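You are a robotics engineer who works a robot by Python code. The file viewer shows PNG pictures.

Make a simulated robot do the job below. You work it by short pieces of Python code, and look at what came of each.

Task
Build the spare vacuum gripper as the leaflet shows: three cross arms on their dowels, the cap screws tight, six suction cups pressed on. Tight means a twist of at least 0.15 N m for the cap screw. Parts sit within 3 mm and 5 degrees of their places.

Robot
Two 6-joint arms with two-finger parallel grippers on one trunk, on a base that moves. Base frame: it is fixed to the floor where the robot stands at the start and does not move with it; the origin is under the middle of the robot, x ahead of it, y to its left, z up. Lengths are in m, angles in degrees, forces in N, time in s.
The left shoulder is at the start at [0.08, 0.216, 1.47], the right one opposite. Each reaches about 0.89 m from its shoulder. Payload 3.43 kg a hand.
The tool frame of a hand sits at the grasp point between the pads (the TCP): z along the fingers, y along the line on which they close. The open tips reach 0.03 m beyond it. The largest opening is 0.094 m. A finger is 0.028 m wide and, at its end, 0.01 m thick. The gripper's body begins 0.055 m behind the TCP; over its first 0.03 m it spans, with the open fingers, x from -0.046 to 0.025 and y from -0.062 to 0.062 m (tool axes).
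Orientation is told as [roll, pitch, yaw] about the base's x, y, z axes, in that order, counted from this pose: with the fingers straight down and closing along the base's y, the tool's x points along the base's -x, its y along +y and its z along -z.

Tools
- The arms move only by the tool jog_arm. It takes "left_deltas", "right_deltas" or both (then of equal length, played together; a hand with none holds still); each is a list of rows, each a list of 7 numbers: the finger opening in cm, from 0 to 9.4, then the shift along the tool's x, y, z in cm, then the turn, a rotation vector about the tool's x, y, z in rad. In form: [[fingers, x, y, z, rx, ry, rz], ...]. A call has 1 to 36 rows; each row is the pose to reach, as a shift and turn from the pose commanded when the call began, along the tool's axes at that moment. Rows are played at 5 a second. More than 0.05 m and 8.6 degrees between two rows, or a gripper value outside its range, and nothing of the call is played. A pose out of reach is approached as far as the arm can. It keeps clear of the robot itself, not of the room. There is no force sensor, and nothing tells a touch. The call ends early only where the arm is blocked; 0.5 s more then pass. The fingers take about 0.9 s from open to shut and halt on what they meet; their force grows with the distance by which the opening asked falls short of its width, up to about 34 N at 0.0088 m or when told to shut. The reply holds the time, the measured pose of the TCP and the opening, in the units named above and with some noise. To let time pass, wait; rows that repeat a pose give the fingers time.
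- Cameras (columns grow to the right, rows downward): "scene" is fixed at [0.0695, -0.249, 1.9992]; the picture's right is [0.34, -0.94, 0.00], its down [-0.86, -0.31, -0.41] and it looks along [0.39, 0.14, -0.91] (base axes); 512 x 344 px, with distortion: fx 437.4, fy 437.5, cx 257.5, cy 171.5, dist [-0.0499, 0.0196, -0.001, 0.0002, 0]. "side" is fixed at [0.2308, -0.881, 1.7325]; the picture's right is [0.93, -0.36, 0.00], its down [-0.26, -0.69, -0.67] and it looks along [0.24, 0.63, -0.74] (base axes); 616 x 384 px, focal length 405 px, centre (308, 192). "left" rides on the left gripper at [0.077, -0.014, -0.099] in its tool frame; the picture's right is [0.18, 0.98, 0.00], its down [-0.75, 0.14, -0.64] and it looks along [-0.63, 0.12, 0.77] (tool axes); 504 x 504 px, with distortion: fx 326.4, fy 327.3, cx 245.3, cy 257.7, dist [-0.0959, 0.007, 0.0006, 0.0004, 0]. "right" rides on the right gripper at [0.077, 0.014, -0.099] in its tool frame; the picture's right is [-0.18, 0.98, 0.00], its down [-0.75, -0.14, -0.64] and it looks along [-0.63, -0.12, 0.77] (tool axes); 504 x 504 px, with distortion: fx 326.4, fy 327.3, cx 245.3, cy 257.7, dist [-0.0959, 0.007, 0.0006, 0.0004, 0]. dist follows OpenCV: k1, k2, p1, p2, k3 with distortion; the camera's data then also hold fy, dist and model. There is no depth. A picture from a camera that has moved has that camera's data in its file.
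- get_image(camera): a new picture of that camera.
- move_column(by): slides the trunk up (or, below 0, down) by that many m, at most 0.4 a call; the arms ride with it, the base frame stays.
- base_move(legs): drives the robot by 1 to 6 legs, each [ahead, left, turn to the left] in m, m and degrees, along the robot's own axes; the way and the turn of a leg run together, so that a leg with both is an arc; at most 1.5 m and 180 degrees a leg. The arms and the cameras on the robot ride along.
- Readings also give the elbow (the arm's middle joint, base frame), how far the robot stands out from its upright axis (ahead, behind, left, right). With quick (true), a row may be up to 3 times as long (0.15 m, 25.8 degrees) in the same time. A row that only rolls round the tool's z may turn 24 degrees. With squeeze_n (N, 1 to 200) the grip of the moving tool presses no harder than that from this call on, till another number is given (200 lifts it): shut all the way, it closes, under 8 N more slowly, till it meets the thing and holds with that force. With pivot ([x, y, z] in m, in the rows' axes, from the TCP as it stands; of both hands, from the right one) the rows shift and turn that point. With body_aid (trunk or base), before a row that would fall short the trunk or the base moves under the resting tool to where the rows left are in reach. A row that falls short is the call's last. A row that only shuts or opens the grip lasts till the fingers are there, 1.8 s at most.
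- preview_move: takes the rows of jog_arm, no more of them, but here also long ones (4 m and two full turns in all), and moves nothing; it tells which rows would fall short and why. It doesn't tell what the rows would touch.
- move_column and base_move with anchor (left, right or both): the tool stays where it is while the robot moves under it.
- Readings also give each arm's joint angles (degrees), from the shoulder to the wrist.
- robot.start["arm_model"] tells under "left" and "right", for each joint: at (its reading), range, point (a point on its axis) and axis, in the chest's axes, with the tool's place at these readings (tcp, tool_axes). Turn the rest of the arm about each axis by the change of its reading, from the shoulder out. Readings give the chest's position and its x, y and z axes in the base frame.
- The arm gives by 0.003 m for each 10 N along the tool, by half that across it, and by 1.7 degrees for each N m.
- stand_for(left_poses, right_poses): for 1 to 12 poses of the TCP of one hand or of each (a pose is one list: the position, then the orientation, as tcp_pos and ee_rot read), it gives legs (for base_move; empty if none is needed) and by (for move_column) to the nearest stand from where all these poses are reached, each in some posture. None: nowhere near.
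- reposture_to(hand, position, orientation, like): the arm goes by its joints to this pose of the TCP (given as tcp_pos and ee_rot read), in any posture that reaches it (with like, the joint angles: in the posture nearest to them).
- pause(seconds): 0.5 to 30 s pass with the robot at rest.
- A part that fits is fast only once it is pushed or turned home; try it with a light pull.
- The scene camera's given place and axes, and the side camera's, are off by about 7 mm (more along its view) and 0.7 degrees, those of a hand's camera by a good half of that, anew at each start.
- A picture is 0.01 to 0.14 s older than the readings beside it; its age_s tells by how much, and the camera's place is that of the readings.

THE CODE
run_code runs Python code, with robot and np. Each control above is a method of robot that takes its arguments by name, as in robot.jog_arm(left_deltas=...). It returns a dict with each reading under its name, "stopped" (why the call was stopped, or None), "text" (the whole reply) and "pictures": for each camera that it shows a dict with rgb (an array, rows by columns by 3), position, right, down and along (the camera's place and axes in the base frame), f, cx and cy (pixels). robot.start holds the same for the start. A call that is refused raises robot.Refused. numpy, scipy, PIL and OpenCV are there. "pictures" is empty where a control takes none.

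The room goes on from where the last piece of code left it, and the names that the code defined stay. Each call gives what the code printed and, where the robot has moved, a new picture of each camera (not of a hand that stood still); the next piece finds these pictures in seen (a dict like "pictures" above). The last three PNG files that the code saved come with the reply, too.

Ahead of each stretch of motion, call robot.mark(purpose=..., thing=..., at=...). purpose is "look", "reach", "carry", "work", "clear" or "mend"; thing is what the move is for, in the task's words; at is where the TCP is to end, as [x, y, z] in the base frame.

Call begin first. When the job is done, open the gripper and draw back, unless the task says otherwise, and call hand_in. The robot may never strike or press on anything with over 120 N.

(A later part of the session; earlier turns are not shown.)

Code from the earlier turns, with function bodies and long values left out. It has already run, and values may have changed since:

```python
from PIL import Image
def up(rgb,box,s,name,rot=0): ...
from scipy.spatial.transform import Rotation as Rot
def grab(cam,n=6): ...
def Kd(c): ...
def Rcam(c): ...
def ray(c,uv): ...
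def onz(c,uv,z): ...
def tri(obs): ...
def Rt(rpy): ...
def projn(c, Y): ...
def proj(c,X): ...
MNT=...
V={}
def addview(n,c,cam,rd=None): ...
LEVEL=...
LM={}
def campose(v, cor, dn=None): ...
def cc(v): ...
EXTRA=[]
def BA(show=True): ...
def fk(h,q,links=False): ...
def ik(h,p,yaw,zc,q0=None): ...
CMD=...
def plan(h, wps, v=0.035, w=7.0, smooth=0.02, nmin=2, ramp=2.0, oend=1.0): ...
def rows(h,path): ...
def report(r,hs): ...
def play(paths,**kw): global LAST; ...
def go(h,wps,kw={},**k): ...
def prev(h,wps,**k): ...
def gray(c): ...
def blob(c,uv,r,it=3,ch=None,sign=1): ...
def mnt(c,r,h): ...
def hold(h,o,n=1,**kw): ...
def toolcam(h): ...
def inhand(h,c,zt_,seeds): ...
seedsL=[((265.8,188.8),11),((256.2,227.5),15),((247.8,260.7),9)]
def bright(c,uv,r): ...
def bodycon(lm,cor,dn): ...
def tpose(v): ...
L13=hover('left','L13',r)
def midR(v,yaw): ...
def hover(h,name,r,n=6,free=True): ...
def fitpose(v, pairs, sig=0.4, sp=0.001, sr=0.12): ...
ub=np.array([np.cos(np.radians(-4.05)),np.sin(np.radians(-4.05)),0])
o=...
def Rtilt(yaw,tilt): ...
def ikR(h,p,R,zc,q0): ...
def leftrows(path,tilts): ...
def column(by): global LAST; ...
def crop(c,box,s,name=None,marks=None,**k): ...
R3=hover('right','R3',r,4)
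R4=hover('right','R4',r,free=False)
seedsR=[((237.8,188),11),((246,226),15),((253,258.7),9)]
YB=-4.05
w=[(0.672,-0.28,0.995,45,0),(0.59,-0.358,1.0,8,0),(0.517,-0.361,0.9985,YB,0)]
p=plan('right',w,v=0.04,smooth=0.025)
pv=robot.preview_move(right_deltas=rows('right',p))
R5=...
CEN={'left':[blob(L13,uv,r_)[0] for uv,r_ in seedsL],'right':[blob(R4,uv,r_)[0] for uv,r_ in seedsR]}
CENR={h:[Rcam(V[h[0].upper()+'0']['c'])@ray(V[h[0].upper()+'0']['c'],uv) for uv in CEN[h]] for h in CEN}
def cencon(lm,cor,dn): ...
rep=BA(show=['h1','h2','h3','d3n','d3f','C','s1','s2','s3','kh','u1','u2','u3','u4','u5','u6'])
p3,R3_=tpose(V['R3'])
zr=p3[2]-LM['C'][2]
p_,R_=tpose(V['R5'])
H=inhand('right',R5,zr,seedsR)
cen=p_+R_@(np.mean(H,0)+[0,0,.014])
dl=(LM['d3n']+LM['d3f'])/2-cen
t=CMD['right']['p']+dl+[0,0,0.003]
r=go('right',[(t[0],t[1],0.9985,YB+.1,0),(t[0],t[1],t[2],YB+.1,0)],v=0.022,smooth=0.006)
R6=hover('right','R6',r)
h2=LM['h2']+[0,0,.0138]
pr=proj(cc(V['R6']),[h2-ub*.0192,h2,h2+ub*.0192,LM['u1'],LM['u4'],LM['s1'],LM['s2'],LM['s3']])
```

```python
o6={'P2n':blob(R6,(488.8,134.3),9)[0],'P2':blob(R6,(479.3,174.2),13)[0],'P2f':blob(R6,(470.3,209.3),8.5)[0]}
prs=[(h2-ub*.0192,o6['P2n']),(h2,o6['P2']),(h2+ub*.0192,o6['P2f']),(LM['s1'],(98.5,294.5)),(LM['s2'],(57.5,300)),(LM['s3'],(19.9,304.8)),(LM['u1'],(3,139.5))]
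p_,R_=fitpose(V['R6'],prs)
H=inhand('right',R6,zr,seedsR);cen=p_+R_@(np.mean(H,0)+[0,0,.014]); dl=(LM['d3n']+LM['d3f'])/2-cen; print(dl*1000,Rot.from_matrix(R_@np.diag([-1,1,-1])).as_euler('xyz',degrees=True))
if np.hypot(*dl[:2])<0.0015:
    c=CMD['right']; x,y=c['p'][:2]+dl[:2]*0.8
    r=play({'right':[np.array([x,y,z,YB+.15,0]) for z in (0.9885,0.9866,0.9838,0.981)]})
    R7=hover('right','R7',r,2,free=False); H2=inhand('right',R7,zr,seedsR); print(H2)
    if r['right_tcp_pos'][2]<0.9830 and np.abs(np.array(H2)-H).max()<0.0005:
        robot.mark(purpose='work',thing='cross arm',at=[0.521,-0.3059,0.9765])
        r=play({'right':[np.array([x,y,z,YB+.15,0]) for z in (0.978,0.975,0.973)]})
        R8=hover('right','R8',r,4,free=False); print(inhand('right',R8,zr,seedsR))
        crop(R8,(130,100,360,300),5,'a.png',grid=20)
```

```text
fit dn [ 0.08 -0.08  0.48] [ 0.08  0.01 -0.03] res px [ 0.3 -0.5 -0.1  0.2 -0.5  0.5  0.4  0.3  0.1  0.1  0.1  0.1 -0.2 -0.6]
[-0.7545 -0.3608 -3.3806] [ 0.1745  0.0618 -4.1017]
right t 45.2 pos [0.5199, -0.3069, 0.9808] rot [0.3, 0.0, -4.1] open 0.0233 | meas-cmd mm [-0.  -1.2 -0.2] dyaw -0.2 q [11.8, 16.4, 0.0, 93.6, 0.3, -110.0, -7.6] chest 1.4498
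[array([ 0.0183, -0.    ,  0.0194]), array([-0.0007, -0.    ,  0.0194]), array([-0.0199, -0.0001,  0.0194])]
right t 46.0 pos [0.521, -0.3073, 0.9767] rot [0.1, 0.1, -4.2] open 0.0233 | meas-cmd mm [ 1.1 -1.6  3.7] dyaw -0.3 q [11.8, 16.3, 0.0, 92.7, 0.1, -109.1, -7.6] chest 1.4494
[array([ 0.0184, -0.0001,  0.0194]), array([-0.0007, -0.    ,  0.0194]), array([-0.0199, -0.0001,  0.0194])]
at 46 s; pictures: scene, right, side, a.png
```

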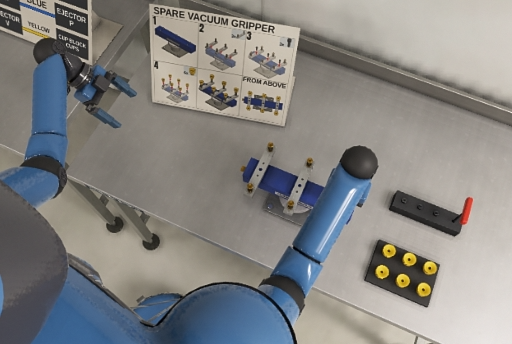

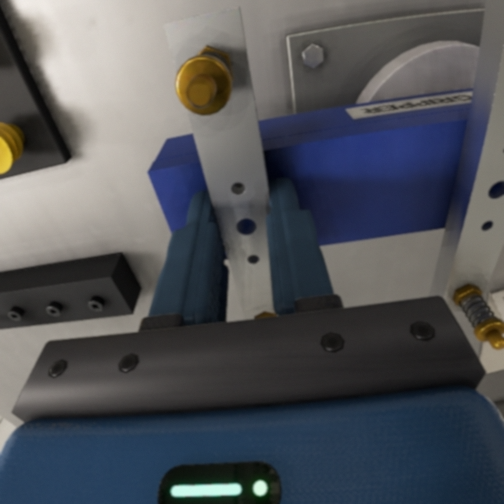

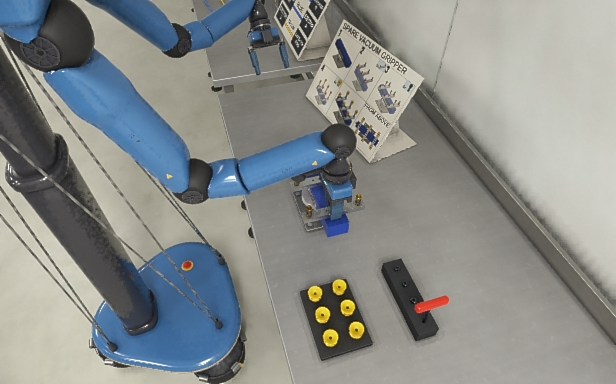

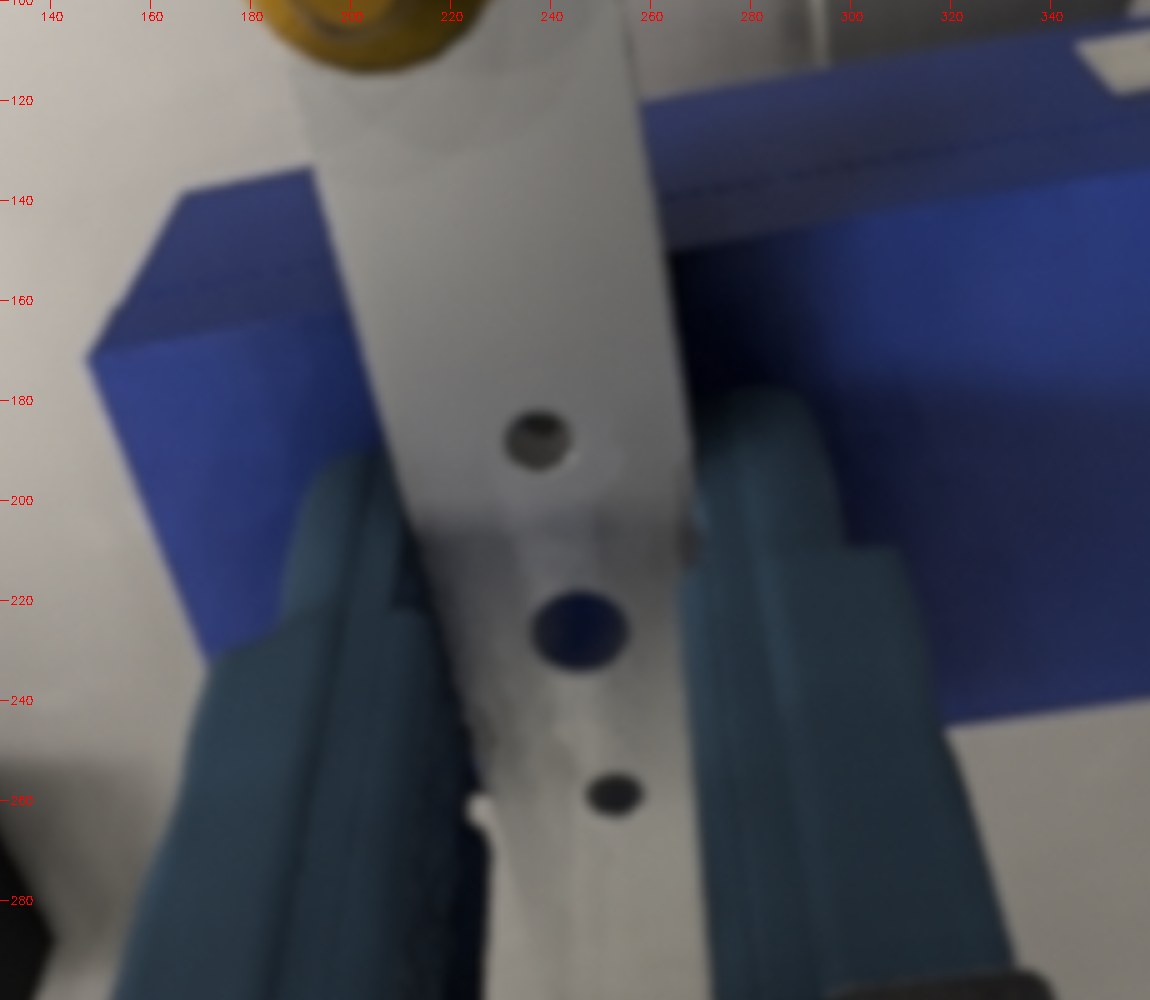

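```python
robot.mark(purpose='clear',thing='cross arm',at=[0.521,-0.306,1.0])
c=CMD['right']
r=play({'right':[np.r_[c['p'][:2],0.9765,c['yaw'],3.8]]*3+[np.r_[c['p'][:2],z,c['yaw'],3.8] for z in (0.982,0.992,0.999,1.001)]})
R9=hover('right','R9',r); L20=grab('left',6); addview('L20',L20,'left',r)
robot.mark(purpose='reach',thing='cap screw',at=[0.620,-0.474,0.906])
b0=np.array(r['robot x, y, heading'])
r=robot.base_move(legs=[[-0.035,-0.24,0]]); LAST=r; print(r['text'])
R10=grab('right',6); addview('R10',R10,'right',r); L21=grab('left',6); addview('L21',L21,'left',r)
crop(R9,(0,0,504,400),3,'a.png',grid=20)
crop(R10,(0,0,504,400),3,'b.png',grid=20,marks=proj(cc(V['R10']),[LM[k] for k in ['s1','s2','s3','kh','u1','u2','u3','u4','u5','u6']]))
crop(L21,(150,150,370,330),6,'c.png',grid=20,rot=0,marks=proj(cc(V['L21']),[LM[k]+[0,0,.0138] for k in ['h1','h2','h3']]+[LM['c0'],LM['c1']]))
```

```text
right t 47.7 pos [0.5189, -0.3063, 0.9997] rot [0.0, 0.1, -4.2] open 0.0386 | meas-cmd mm [-1.  -0.6 -1.3] dyaw -0.3 q [11.7, 17.2, 0.0, 96.1, 0.1, -113.4, -7.5] chest 1.4493
clock: 50.2
left_tcp_pos: [0.524, 0.0906, 1.0093]
left_ee_rot: [-0.1, -37.9, -86.2]
left_opening: 0.0934
left_joint angles: [27.0, 29.2, 0.0, 71.2, 37.7, -112.4, -102.0]
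left_elbow: [0.2316, 0.0721, 1.15]
right_tcp_pos: [0.4842, -0.5449, 1.001]
right_ee_rot: [0.0, 0.1, -4.2]
right_opening: 0.0386
right_joint angles: [11.7, 17.2, 0.0, 96.1, 0.1, -113.4, -7.5]
right_elbow: [0.1825, -0.4814, 1.1182]
trunk travel left (down, up): [-0.781, 0.059]
robot x, y, heading: [-0.0338, -0.2369, -0.2]
stands out: [0.622, 0.367, 0.515, 0.365]
chest position: [-0.0338, -0.2394, 1.4489]
chest axes: [[1.0, -0.0014, -0.0001], [0.0014, 1.0, 0.0008], [0.0001, -0.0008, 1.0]]
at 50 s; pictures: scene, right, left, side, a.png, b.png, c.png
```

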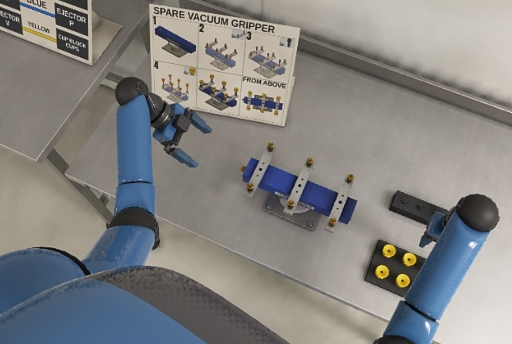

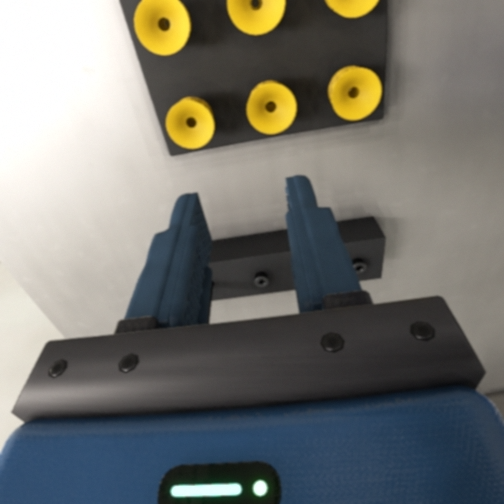

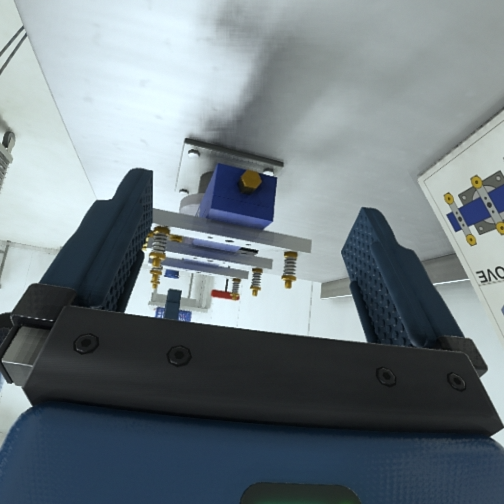

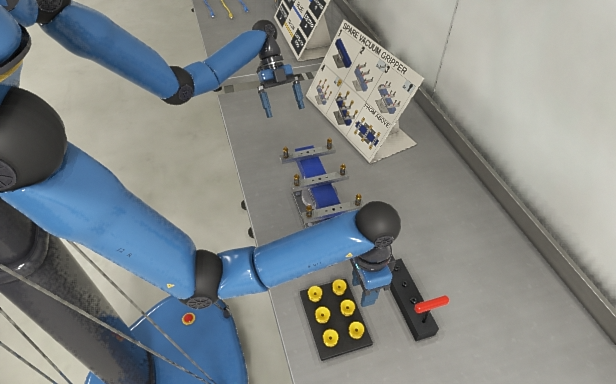

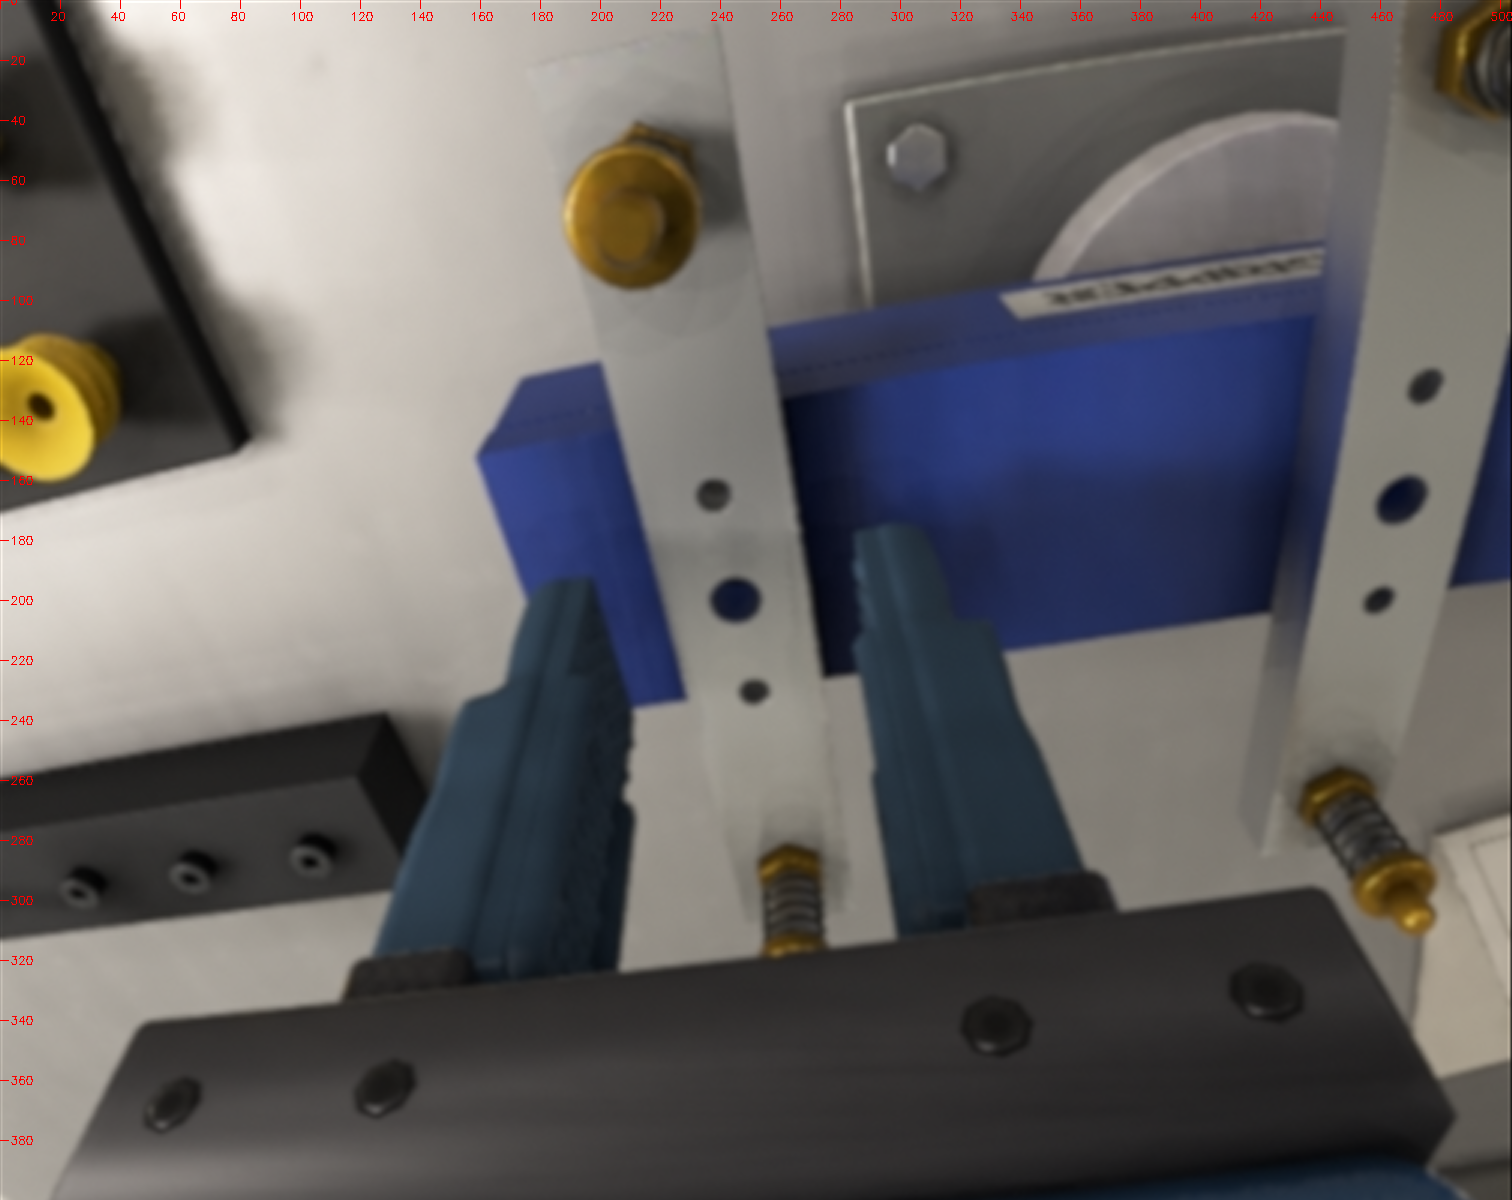

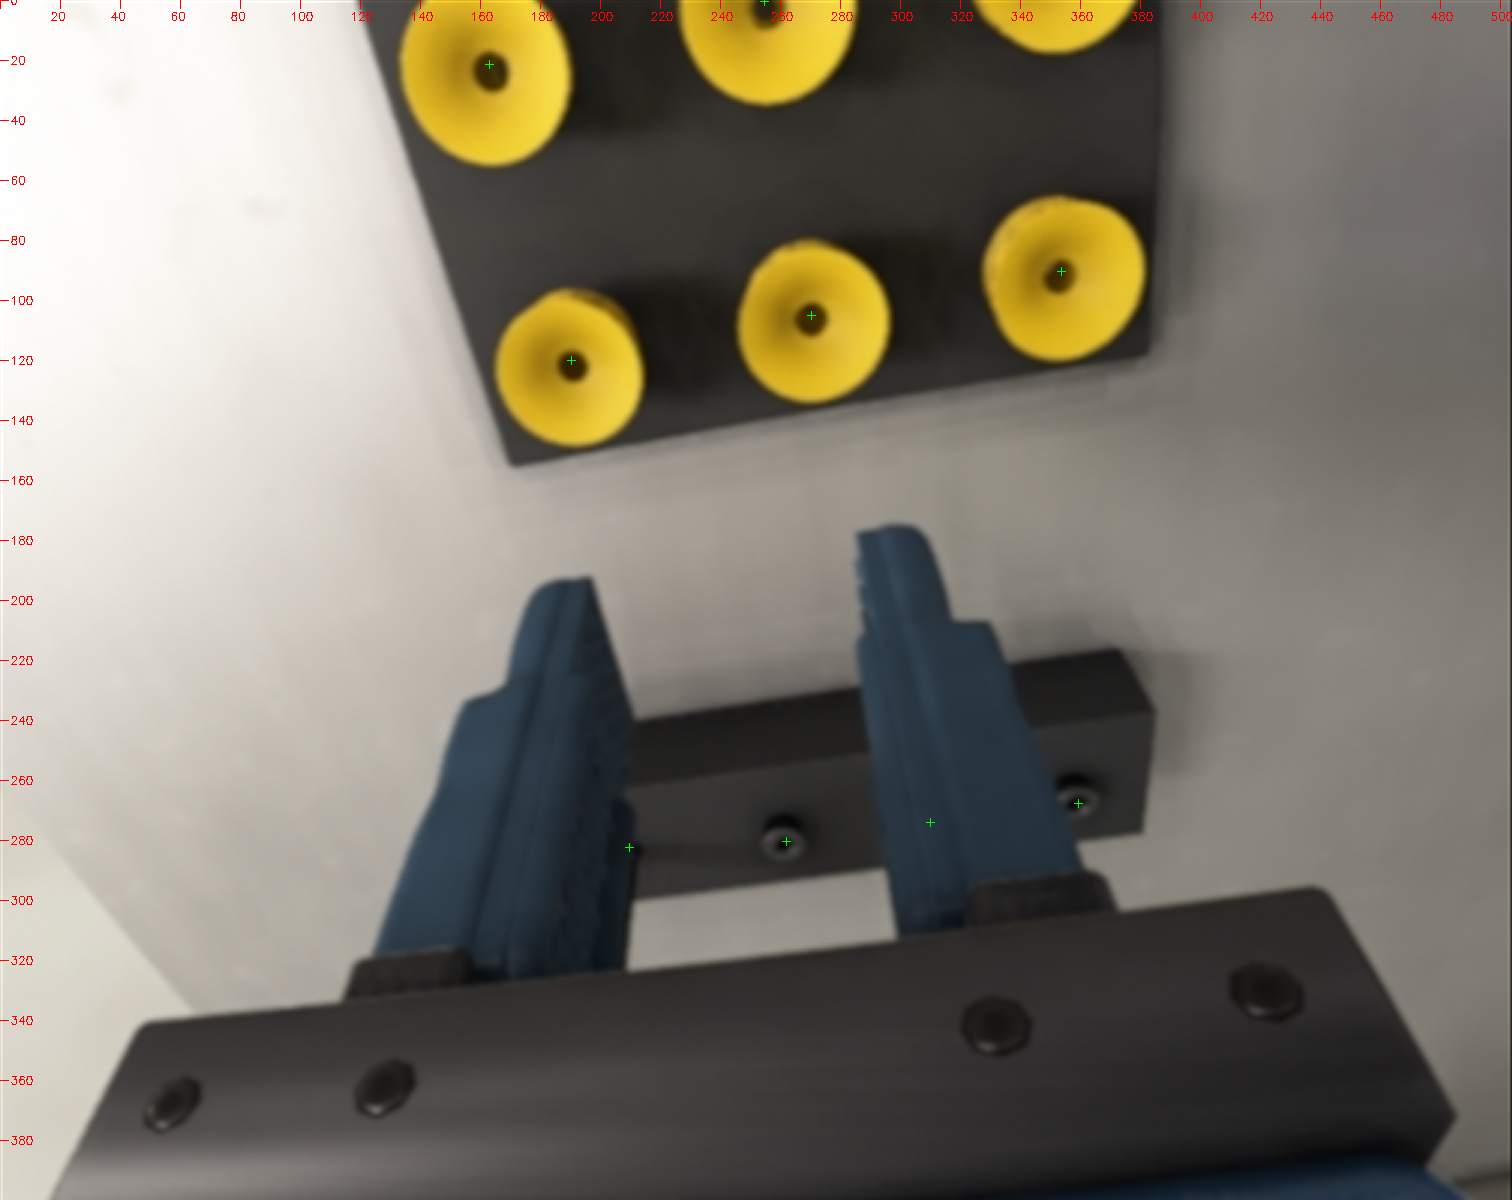

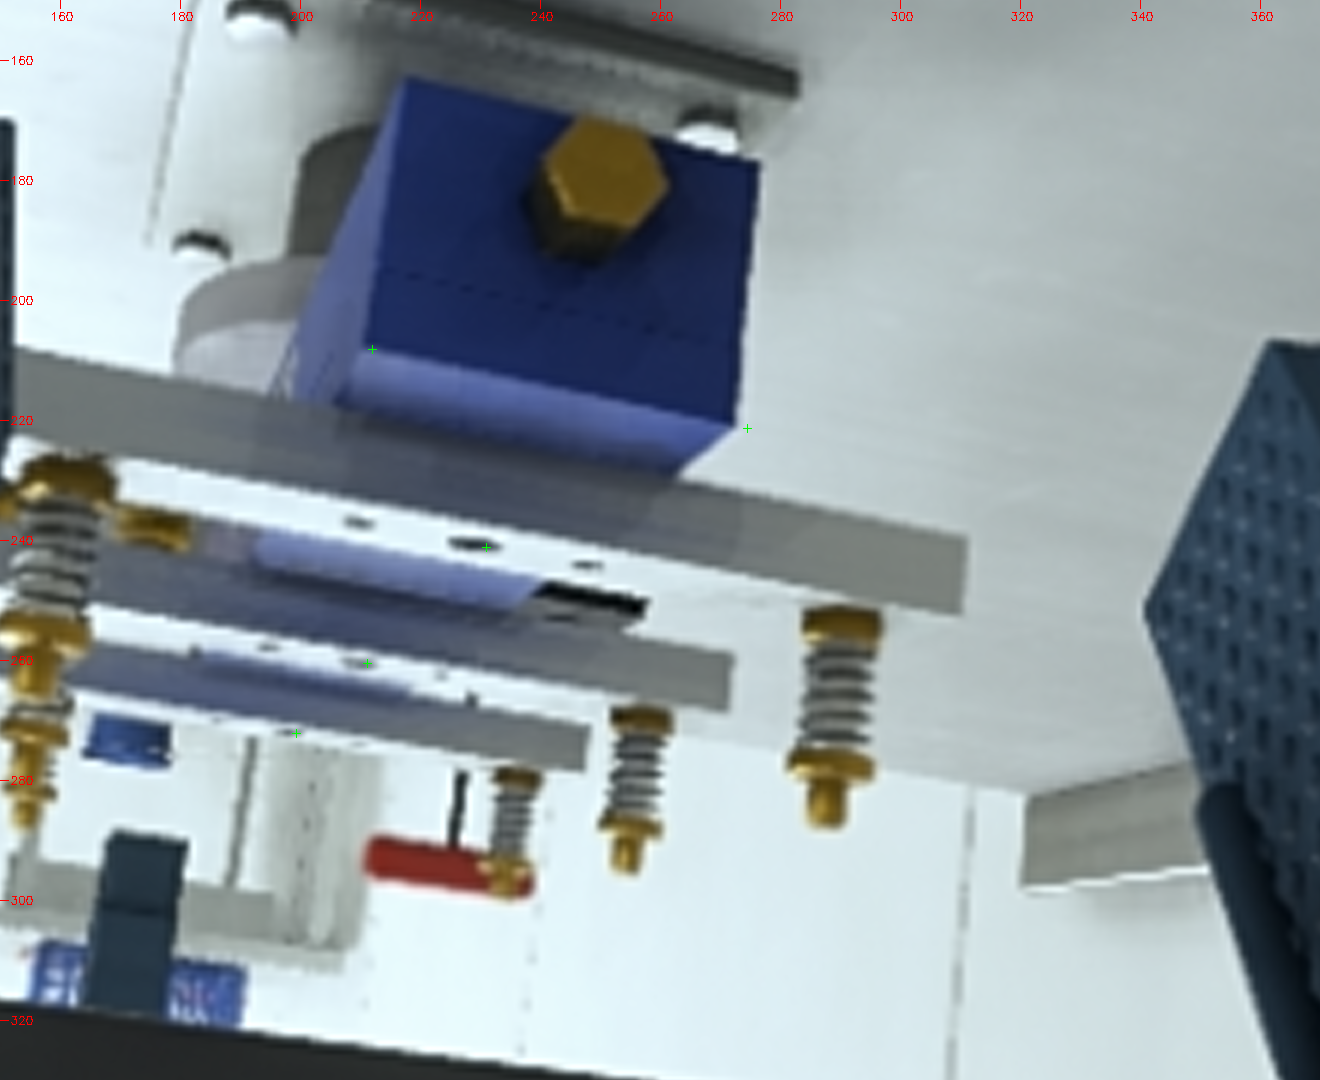

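```python
V['L14']['obs']={k:o[k] for k in o}; V['L14']['obs']['c0']=(350.4,159.2); V['L14']['obs']['T2f']=(14.3,323.8)
V['R6']['obs']=dict(o6); V['R6']['obs'].update(s1=(98.5,294.5),s2=(57.5,300),s3=(19.9,304.8),T2f=(483.3,321.3))
V['R9']['obs']={'P3':blob(R9,(245.3,200),13)[0],'P3n':blob(R9,(237.8,165),9)[0],'P3f':blob(R9,(251.4,230.5),8)[0],'P2':blob(R9,(467.3,166.7),13)[0],'P2n':blob(R9,(475.3,128.8),9)[0],'P2f':blob(R9,(459.8,200),8)[0],
  'u1':blob(R9,(13.7,135.3),8)[0],'s1':(103.3,287.3),'s2':(63.3,292.5),'s3':(26.5,297.6),'T2f':(472.5,306.5),'T3n':(208.3,76.8)}
V['R10']['obs']={k:blob(R10,uv,10)[0] for k,uv in dict(u6=(163.7,24),u3=(191,122),u2=(270.6,106.3),u1=(353.2,92)).items()}; V['R10']['obs'].update(s3=(261.2,281.2),s1=(359.2,267.3))
V['R10']['sp']=0.001;V['R10']['sr']=np.radians(.15);V['L21']['sp']=0.001;V['L21']['sr']=np.radians(.2)
V['L21']['obs']={'P1':(228.9,240.6),'P1n':(209.8,237),'P1f':(247.8,244.2),'P2':(209.7,260.5),'P2n':(194.8,257.8),'P2f':(223.8,262.7),'P3':(197.8,272),'c1':(272.5,220.8),'c0':(210.3,208),'T1f':(287.5,287.3),'T2f':(254.2,295.2)}
LEVEL.append(['P1','P1n','P1f','P2','P2n','P2f','P3','P3n','P3f']); LEVEL.append(['T1f','T2f','T3f','T1n','T2n','T3n'])
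def placed(lm,cor,dn):
    r=[(lm['P'+i]-lm['h'+i])[:2]/0.0002 for i in '123' if 'P'+i in lm]
    return np.concatenate(r)
EXTRA[:]=[bodycon,cencon,placed]
V['L21']['obs'].pop('P1n');V['L21']['obs'].pop('P1f')
V['S2']=dict(c=grab('scene',8),cam='scene',obs={},tool={}); S3=V['S2']['c']
V['S2']['obs']={k:blob(S3,proj(cc(V['S']),LM['h'+k[1]]+[0,0,.0138])[0],2.6)[0] for k in ('P1','P2','P3')}
rep=BA(show=['h1','h2','h3','P1','P2','P3','P2n','P2f','T1f','T2f','s1','s2','s3','kh','k2','u1','u2','u3','u4','u5','u6'])
for n in ['R9','R10','L21']: print(n,rep[n],np.round(V[n]['dn'][:3]*1000,2),np.round(np.degrees(V[n]['dn'][3:]),2))
p_,R_=tpose(V['R10']);print(p_,Rot.from_matrix(R_@np.diag([-1,1,-1])).as_euler('xyz',degrees=True)); p9,R9_=tpose(V['R9']);print(p9-V['R9']['cmd'],Rot.from_matrix(R9_@np.diag([-1,1,-1])).as_euler('xyz',degrees=True),CMD['right'])
```

```text
cost 72.4 n 358
scene [  8.34  -0.12 -11.76] [-0.54  0.12  0.4 ] sd [3.43 2.63 1.98] [0.17 0.13 0.06]
side [-2.95 -6.07  1.16] [ 0.   -0.25 -0.01] sd [2.6  1.59 2.9 ] [0.13 0.12 0.11]
left [ 2.4  -4.68  0.95] [-0.07  0.23  0.15] sd [0.35 0.26 0.53] [0.08 0.09 0.07]
right [ 2.71  0.76 -1.57] [-0.15 -0.04  0.26] sd [0.38 0.3  0.59] [0.12 0.1  0.07]
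P1 [ 0.5363 -0.0869  0.9568] [0.3 0.3 0.6]
P2 [ 0.5287 -0.1964  0.9568] [0.3 0.2 0.6]
P2f [ 0.5476 -0.1976  0.9568] [0.3 0.2 0.6]
P2n [ 0.5097 -0.1951  0.9568] [0.3 0.2 0.6]
P3 [ 0.5211 -0.3062  0.9567] [0.4 0.3 0.6]
T1f [ 0.6002 -0.0921  0.9917] [0.4 0.7 0.6]
T2f [ 0.5924 -0.2003  0.9916] [0.3 0.2 0.5]
h1 [ 0.5364 -0.0869  0.9432] [0.3 0.2 0.5]
h2 [ 0.5288 -0.1964  0.9432] [0.3 0.2 0.5]
h3 [ 0.5211 -0.306   0.9431] [0.4 0.2 0.5]
k2 [ 0.584  -0.6359  0.8748] [1.  1.1 1.1]
kh [ 0.6097 -0.6134  0.8749] [0.8 0.9 1.1]
s1 [ 0.6195 -0.4734  0.8818] [0.6 0.6 0.8]
s2 [ 0.6165 -0.5185  0.8817] [0.6 0.7 0.8]
s3 [ 0.6134 -0.5632  0.8817] [0.6 0.7 0.8]
u1 [ 0.4698 -0.4683  0.8736] [0.5 0.5 0.7]
u2 [ 0.4659 -0.5233  0.8737] [0.6 0.6 0.7]
u3 [ 0.4621 -0.5782  0.8736] [0.6 0.7 0.7]
u4 [ 0.4099 -0.4642  0.8736] [0.6 0.5 0.7]
u5 [ 0.406  -0.5193  0.8736] [0.7 0.6 0.7]
u6 [ 0.4021 -0.5739  0.8736] [0.7 0.6 0.7]
res S {'Ap1': [-0.2, -1.0], 'Ap2': [-0.4, -1.0]}
R9 {'P3': [0.3, 0.0], 'P2': [-0.1, 0.0], 'P2n': [-0.0, -0.1], 'P2f': [-0.1, -0.1], 'u1': [-0.1, -0.1], 's1': [0.2, -0.2], 's2': [0.1, 0.1], 's3': [-0.1, 0.1], 'T2f': [0.1, 0.4]} [0.2  0.28 0.2 ] [ 0.04 -0.01 -0.02]
R10 {'u6': [-0.0, -0.0], 'u3': [-0.0, -0.0], 'u2': [-0.0, 0.0], 'u1': [0.1, -0.1], 's3': [0.3, -0.1], 's1': [-0.2, 0.3]} [-0.86  0.41  0.28] [ 0.04  0.02 -0.01]
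L21 {'P1': [0.2, 0.1], 'P2': [-0.2, -0.1], 'P2n': [-0.0, 0.1], 'P2f': [0.2, 0.2], 'P3': [0.0, 0.2], 'c1': [0.2, 0.3], 'c0': [-0.2, -0.1], 'T1f': [-0.0, -0.2], 'T2f': [-0.0, -0.4]} [ 1.12 -0.04 -0.09] [0.04 0.04 0.13]
[ 0.4833 -0.5445  1.0013] [ 0.0414  0.1259 -4.2126]
[-0.0003 -0.     -0.0005] [ 0.0363  0.0439 -4.0707] {'p': array([ 0.5199, -0.3057,  1.001 ]), 'R': array([[-0.9977,  0.068 ,  0.    ],
       [ 0.068 ,  0.9977,  0.    ],
       [ 0.    ,  0.    , -1.    ]]), 'o': 3.8, 'yaw': -3.9}
at 50 s; pictures: none, as the robot has not moved
```

```python
CMD['right'].update(p=np.array([0.4836,-0.5445,1.0015]),yaw=-4.0,R=Rt([0,0,-4.0]))
CMD['left']['p']=np.array([0.525,0.0905,1.0093])
s=LM['s1']
robot.mark(purpose='reach',thing='cap screw',at=[s[0],s[1],0.906])
w=[(0.575,-0.495,0.985,55,3.0),(s[0],s[1],0.955,84,2.8),(s[0],s[1],0.928,86,2.8)]
p=plan('right',w,v=0.04,w=8,smooth=0.015); pv=robot.preview_move(right_deltas=rows('right',p)); print(len(p),pv['text'])
if 'short' not in pv['text']:
    r=play({'right':p}); R11=hover('right','R11',r)
    pr=proj(cc(V['R11']),[LM[k] for k in ['s1','s2','s3']]);print(pr)
    crop(R11,(150,20,350,300),5,'a.png',grid=10,marks=pr,gamma=0.6)
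```

```text
14 every row is in reach
right t 53.6 pos [0.6194, -0.4712, 0.9274] rot [0.1, -0.1, 85.6] open 0.0284 | meas-cmd mm [-0.1  2.2 -0.6] dyaw -0.4 q [2.0, 40.1, 0.0, 45.1, 0.1, -85.3, -87.7] chest 1.4494
[[244.919  193.0162]
 [224.762  100.6978]
 [197.7753 -23.496 ]]
at 54 s; pictures: scene, right, side, a.png
```

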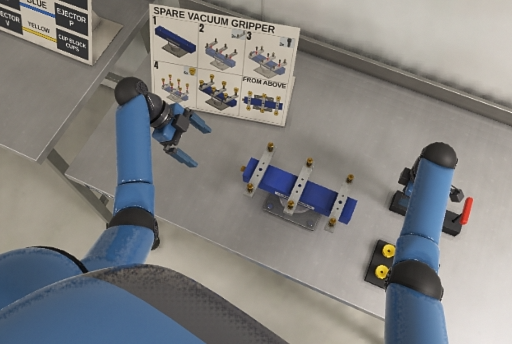

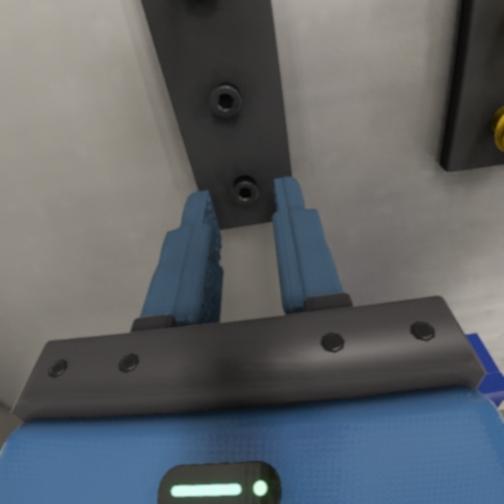

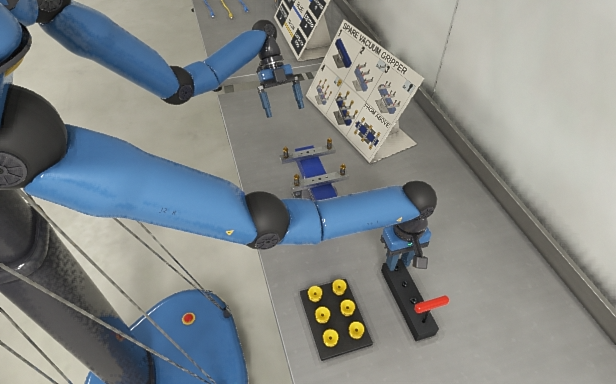

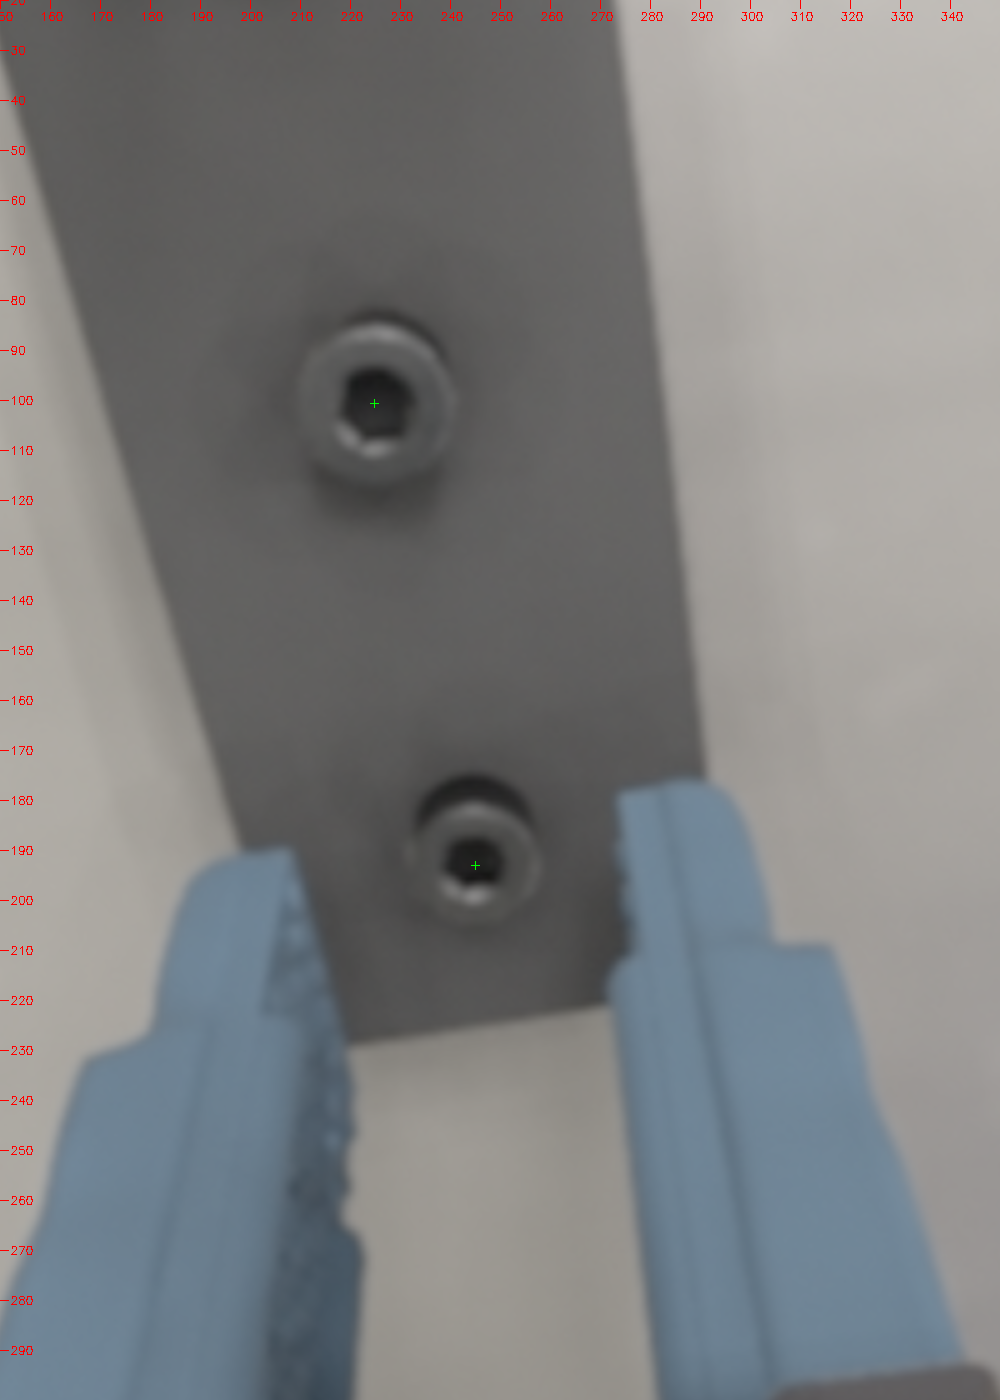

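```python
V['R11']['obs']={'s1':(244.8,192.6),'s2':(225.3,100.7)};V['R11']['sp']=0.0007
rep=BA(show=['s1','s2','s3']);print(rep['R11'])
p_,R_=tpose(V['R11']);e=p_-CMD['right']['p'];print(e,Rot.from_matrix(R_@np.diag([-1,1,-1])).as_euler('xyz',degrees=True))
c11=cc(V['R11']); s=LM['s1']
for z in (0.873,0.874,0.875): print(z,proj(c11,[s[0],s[1],z]-R_[:,0]*-0.0065),proj(c11,s+R_[:,0]*0.0065))
t=s-e; zg=s[2]-0.0058+0.03-e[2]; print(t,zg)
r=go('right',[(t[0],t[1],zg+0.008,86,2.6),(t[0],t[1],zg,86,2.6)],v=0.012,smooth=0.003)
R12=hover('right','R12',r,4)
r=hold('right',0.0)
R13=hover('right','R13',r,free=False)
a=crop(R12,(190,150,310,290),6.5,grid=10,gamma=.6,marks=proj(toolcam('right'),[[0,0,.0242]]));b=crop(R13,(190,150,310,290),6.5,grid=10,gamma=.6,marks=proj(toolcam('right'),[[0,0,.0242]]))
Image.fromarray(np.hstack([a,b])).save('a.png')
```

```text
cost 72.6 n 362
scene [  8.39  -0.14 -11.76] [-0.54  0.12  0.4 ] sd [3.42 2.59 1.95] [0.17 0.12 0.06]
side [-2.99 -6.08  1.14] [ 0.   -0.25 -0.01] sd [2.59 1.54 2.85] [0.13 0.12 0.11]
left [ 2.4  -4.67  0.95] [-0.07  0.23  0.15] sd [0.34 0.26 0.53] [0.08 0.08 0.07]
right [ 2.69  0.75 -1.59] [-0.16 -0.05  0.26] sd [0.37 0.3  0.58] [0.12 0.1  0.07]
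s1 [ 0.6195 -0.4735  0.8817] [0.5 0.5 0.8]
s2 [ 0.6164 -0.5184  0.8817] [0.5 0.5 0.8]
s3 [ 0.6134 -0.5632  0.8816] [0.5 0.6 0.8]
res S {'Ap1': [-0.2, -1.0], 'Ap2': [-0.4, -1.0]}
{'s1': [0.1, 0.0], 's2': [-0.1, -0.0]}
[ 0.      0.0012 -0.0002] [ 0.049  -0.0512 85.8058]
0.873 [[242.5781 173.3584]] [[242.4527 181.0826]]
0.874 [[242.5642 174.2147]] [[242.4527 181.0826]]
0.875 [[242.5501 175.0793]] [[242.4527 181.0826]]
[ 0.6195 -0.4747  0.8819] 0.9060702799928501
right t 54.9 pos [0.6198, -0.4736, 0.9059] rot [0.1, -0.1, 85.6] open 0.0258 | meas-cmd mm [ 0.3  1.1 -0.2] dyaw -0.4 q [2.1, 42.3, 0.0, 37.1, 0.1, -79.5, -87.8] chest 1.4492
right t 55.5 pos [0.621, -0.4727, 0.9052] rot [0.0, 0.0, 85.6] open 0.0121 | meas-cmd mm [ 1.5  2.  -0.9] dyaw -0.4 q [2.1, 42.2, 0.0, 37.3, 0.0, -79.5, -87.8] chest 1.4492
at 56 s; pictures: scene, right, side, a.png
```

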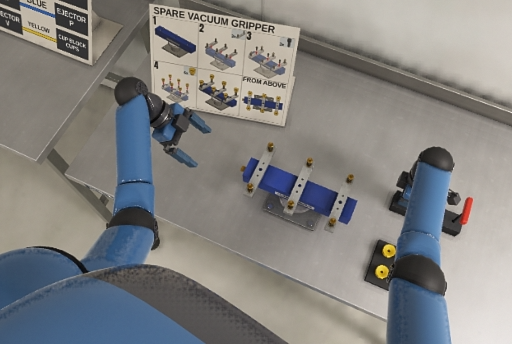

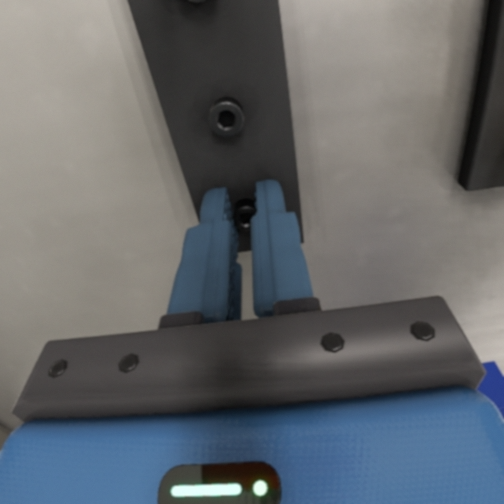

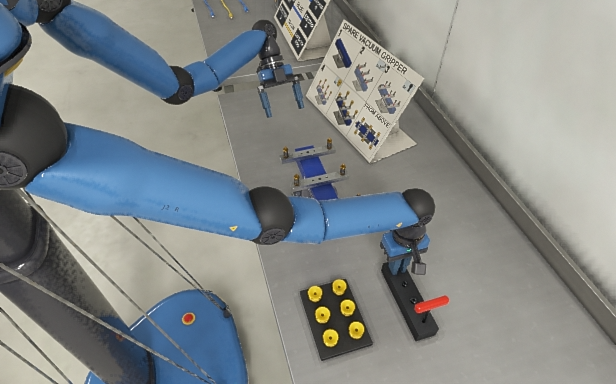

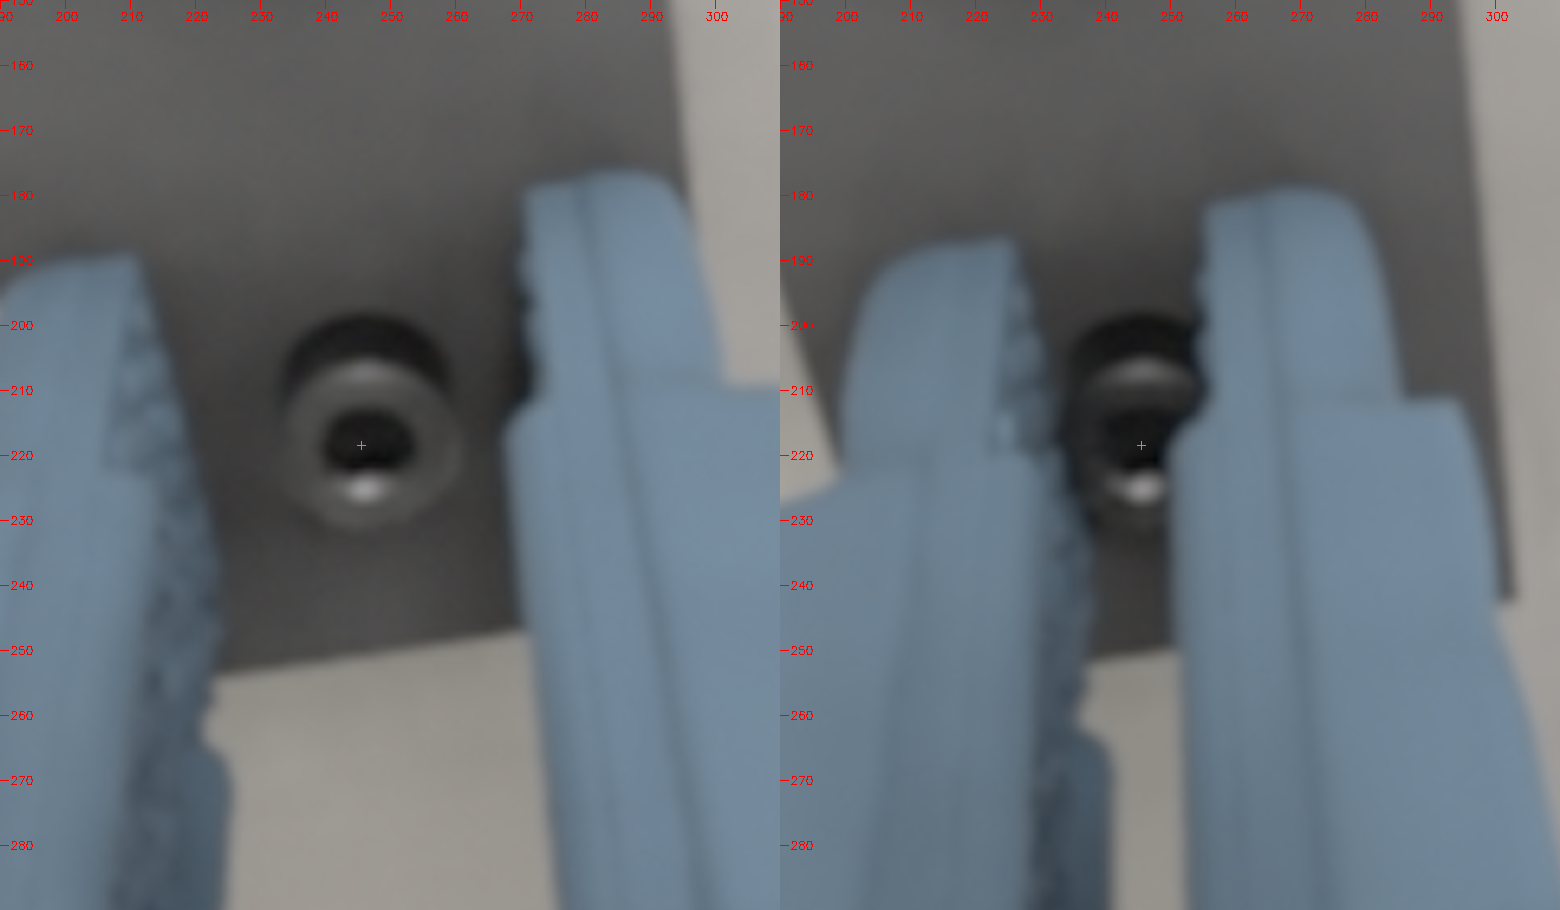

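```python
c=CMD['right'];x0,y0=c['p'][:2]; P1=LM['P1']; e=np.array([0,0.0008,0])
robot.mark(purpose='carry',thing='cap screw',at=[P1[0],P1[1],0.998])
w=[(x0,y0,0.955,86,0),(0.60,-0.45,1.0,100,0),(0.55,-0.37,1.025,125,0),(0.54,-0.2,1.027,172,0),(P1[0]-e[0],P1[1]-e[1],1.025,196,0)]
p=plan('right',w,v=0.04,w=8,smooth=0.012); print(np.array(p)[:5]); pv=robot.preview_move(right_deltas=rows('right',p)); print(len(p),pv['text'])
if 'short' not in pv['text']:
    r=play({'right':p}); R14=hover('right','R14',r); L22=grab('left',6)
    pr=proj(cc(V['R14']),[LM['P1'],LM['P1']+ub*.019,LM['P1']-ub*.019,LM['T1f'],LM['P2'],LM['c1'],LM['c0']]);print(pr)
    crop(R14,(100,0,400,300),4.5,'a.png',grid=10,marks=pr,gamma=0.7)
    crop(L22,(170,190,310,320),9,'b.png',grid=10)
```

```text
[[  0.6195  -0.4747   0.916   86.0003   0.    ]
 [  0.619   -0.4741   0.9457  86.3273   0.    ]
 [  0.6097  -0.4623   0.9775  92.9998   0.    ]
 [  0.5978  -0.4462   0.9997 100.9229   0.    ]
 [  0.5823  -0.4217   1.0088 108.846    0.    ]]
17 every row is in reach
right t 59.9 pos [0.5379, -0.0876, 1.0262] rot [0.0, -0.1, -164.2] open 0.0121 | meas-cmd mm [1.6 0.1 1.2] dyaw -0.2 q [-36.5, 47.9, 0.0, 48.1, 0.1, -96.1, -159.3] chest 1.4494
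[[244.1812 176.0594]
 [250.0444 143.5648]
 [238.9976 204.9545]
 [273.9884  61.4468]
 [420.8934 205.603 ]
 [179.0101 107.3768]
 [175.3616 196.7437]]
at 60 s; pictures: scene, right, side, a.png, b.png
```

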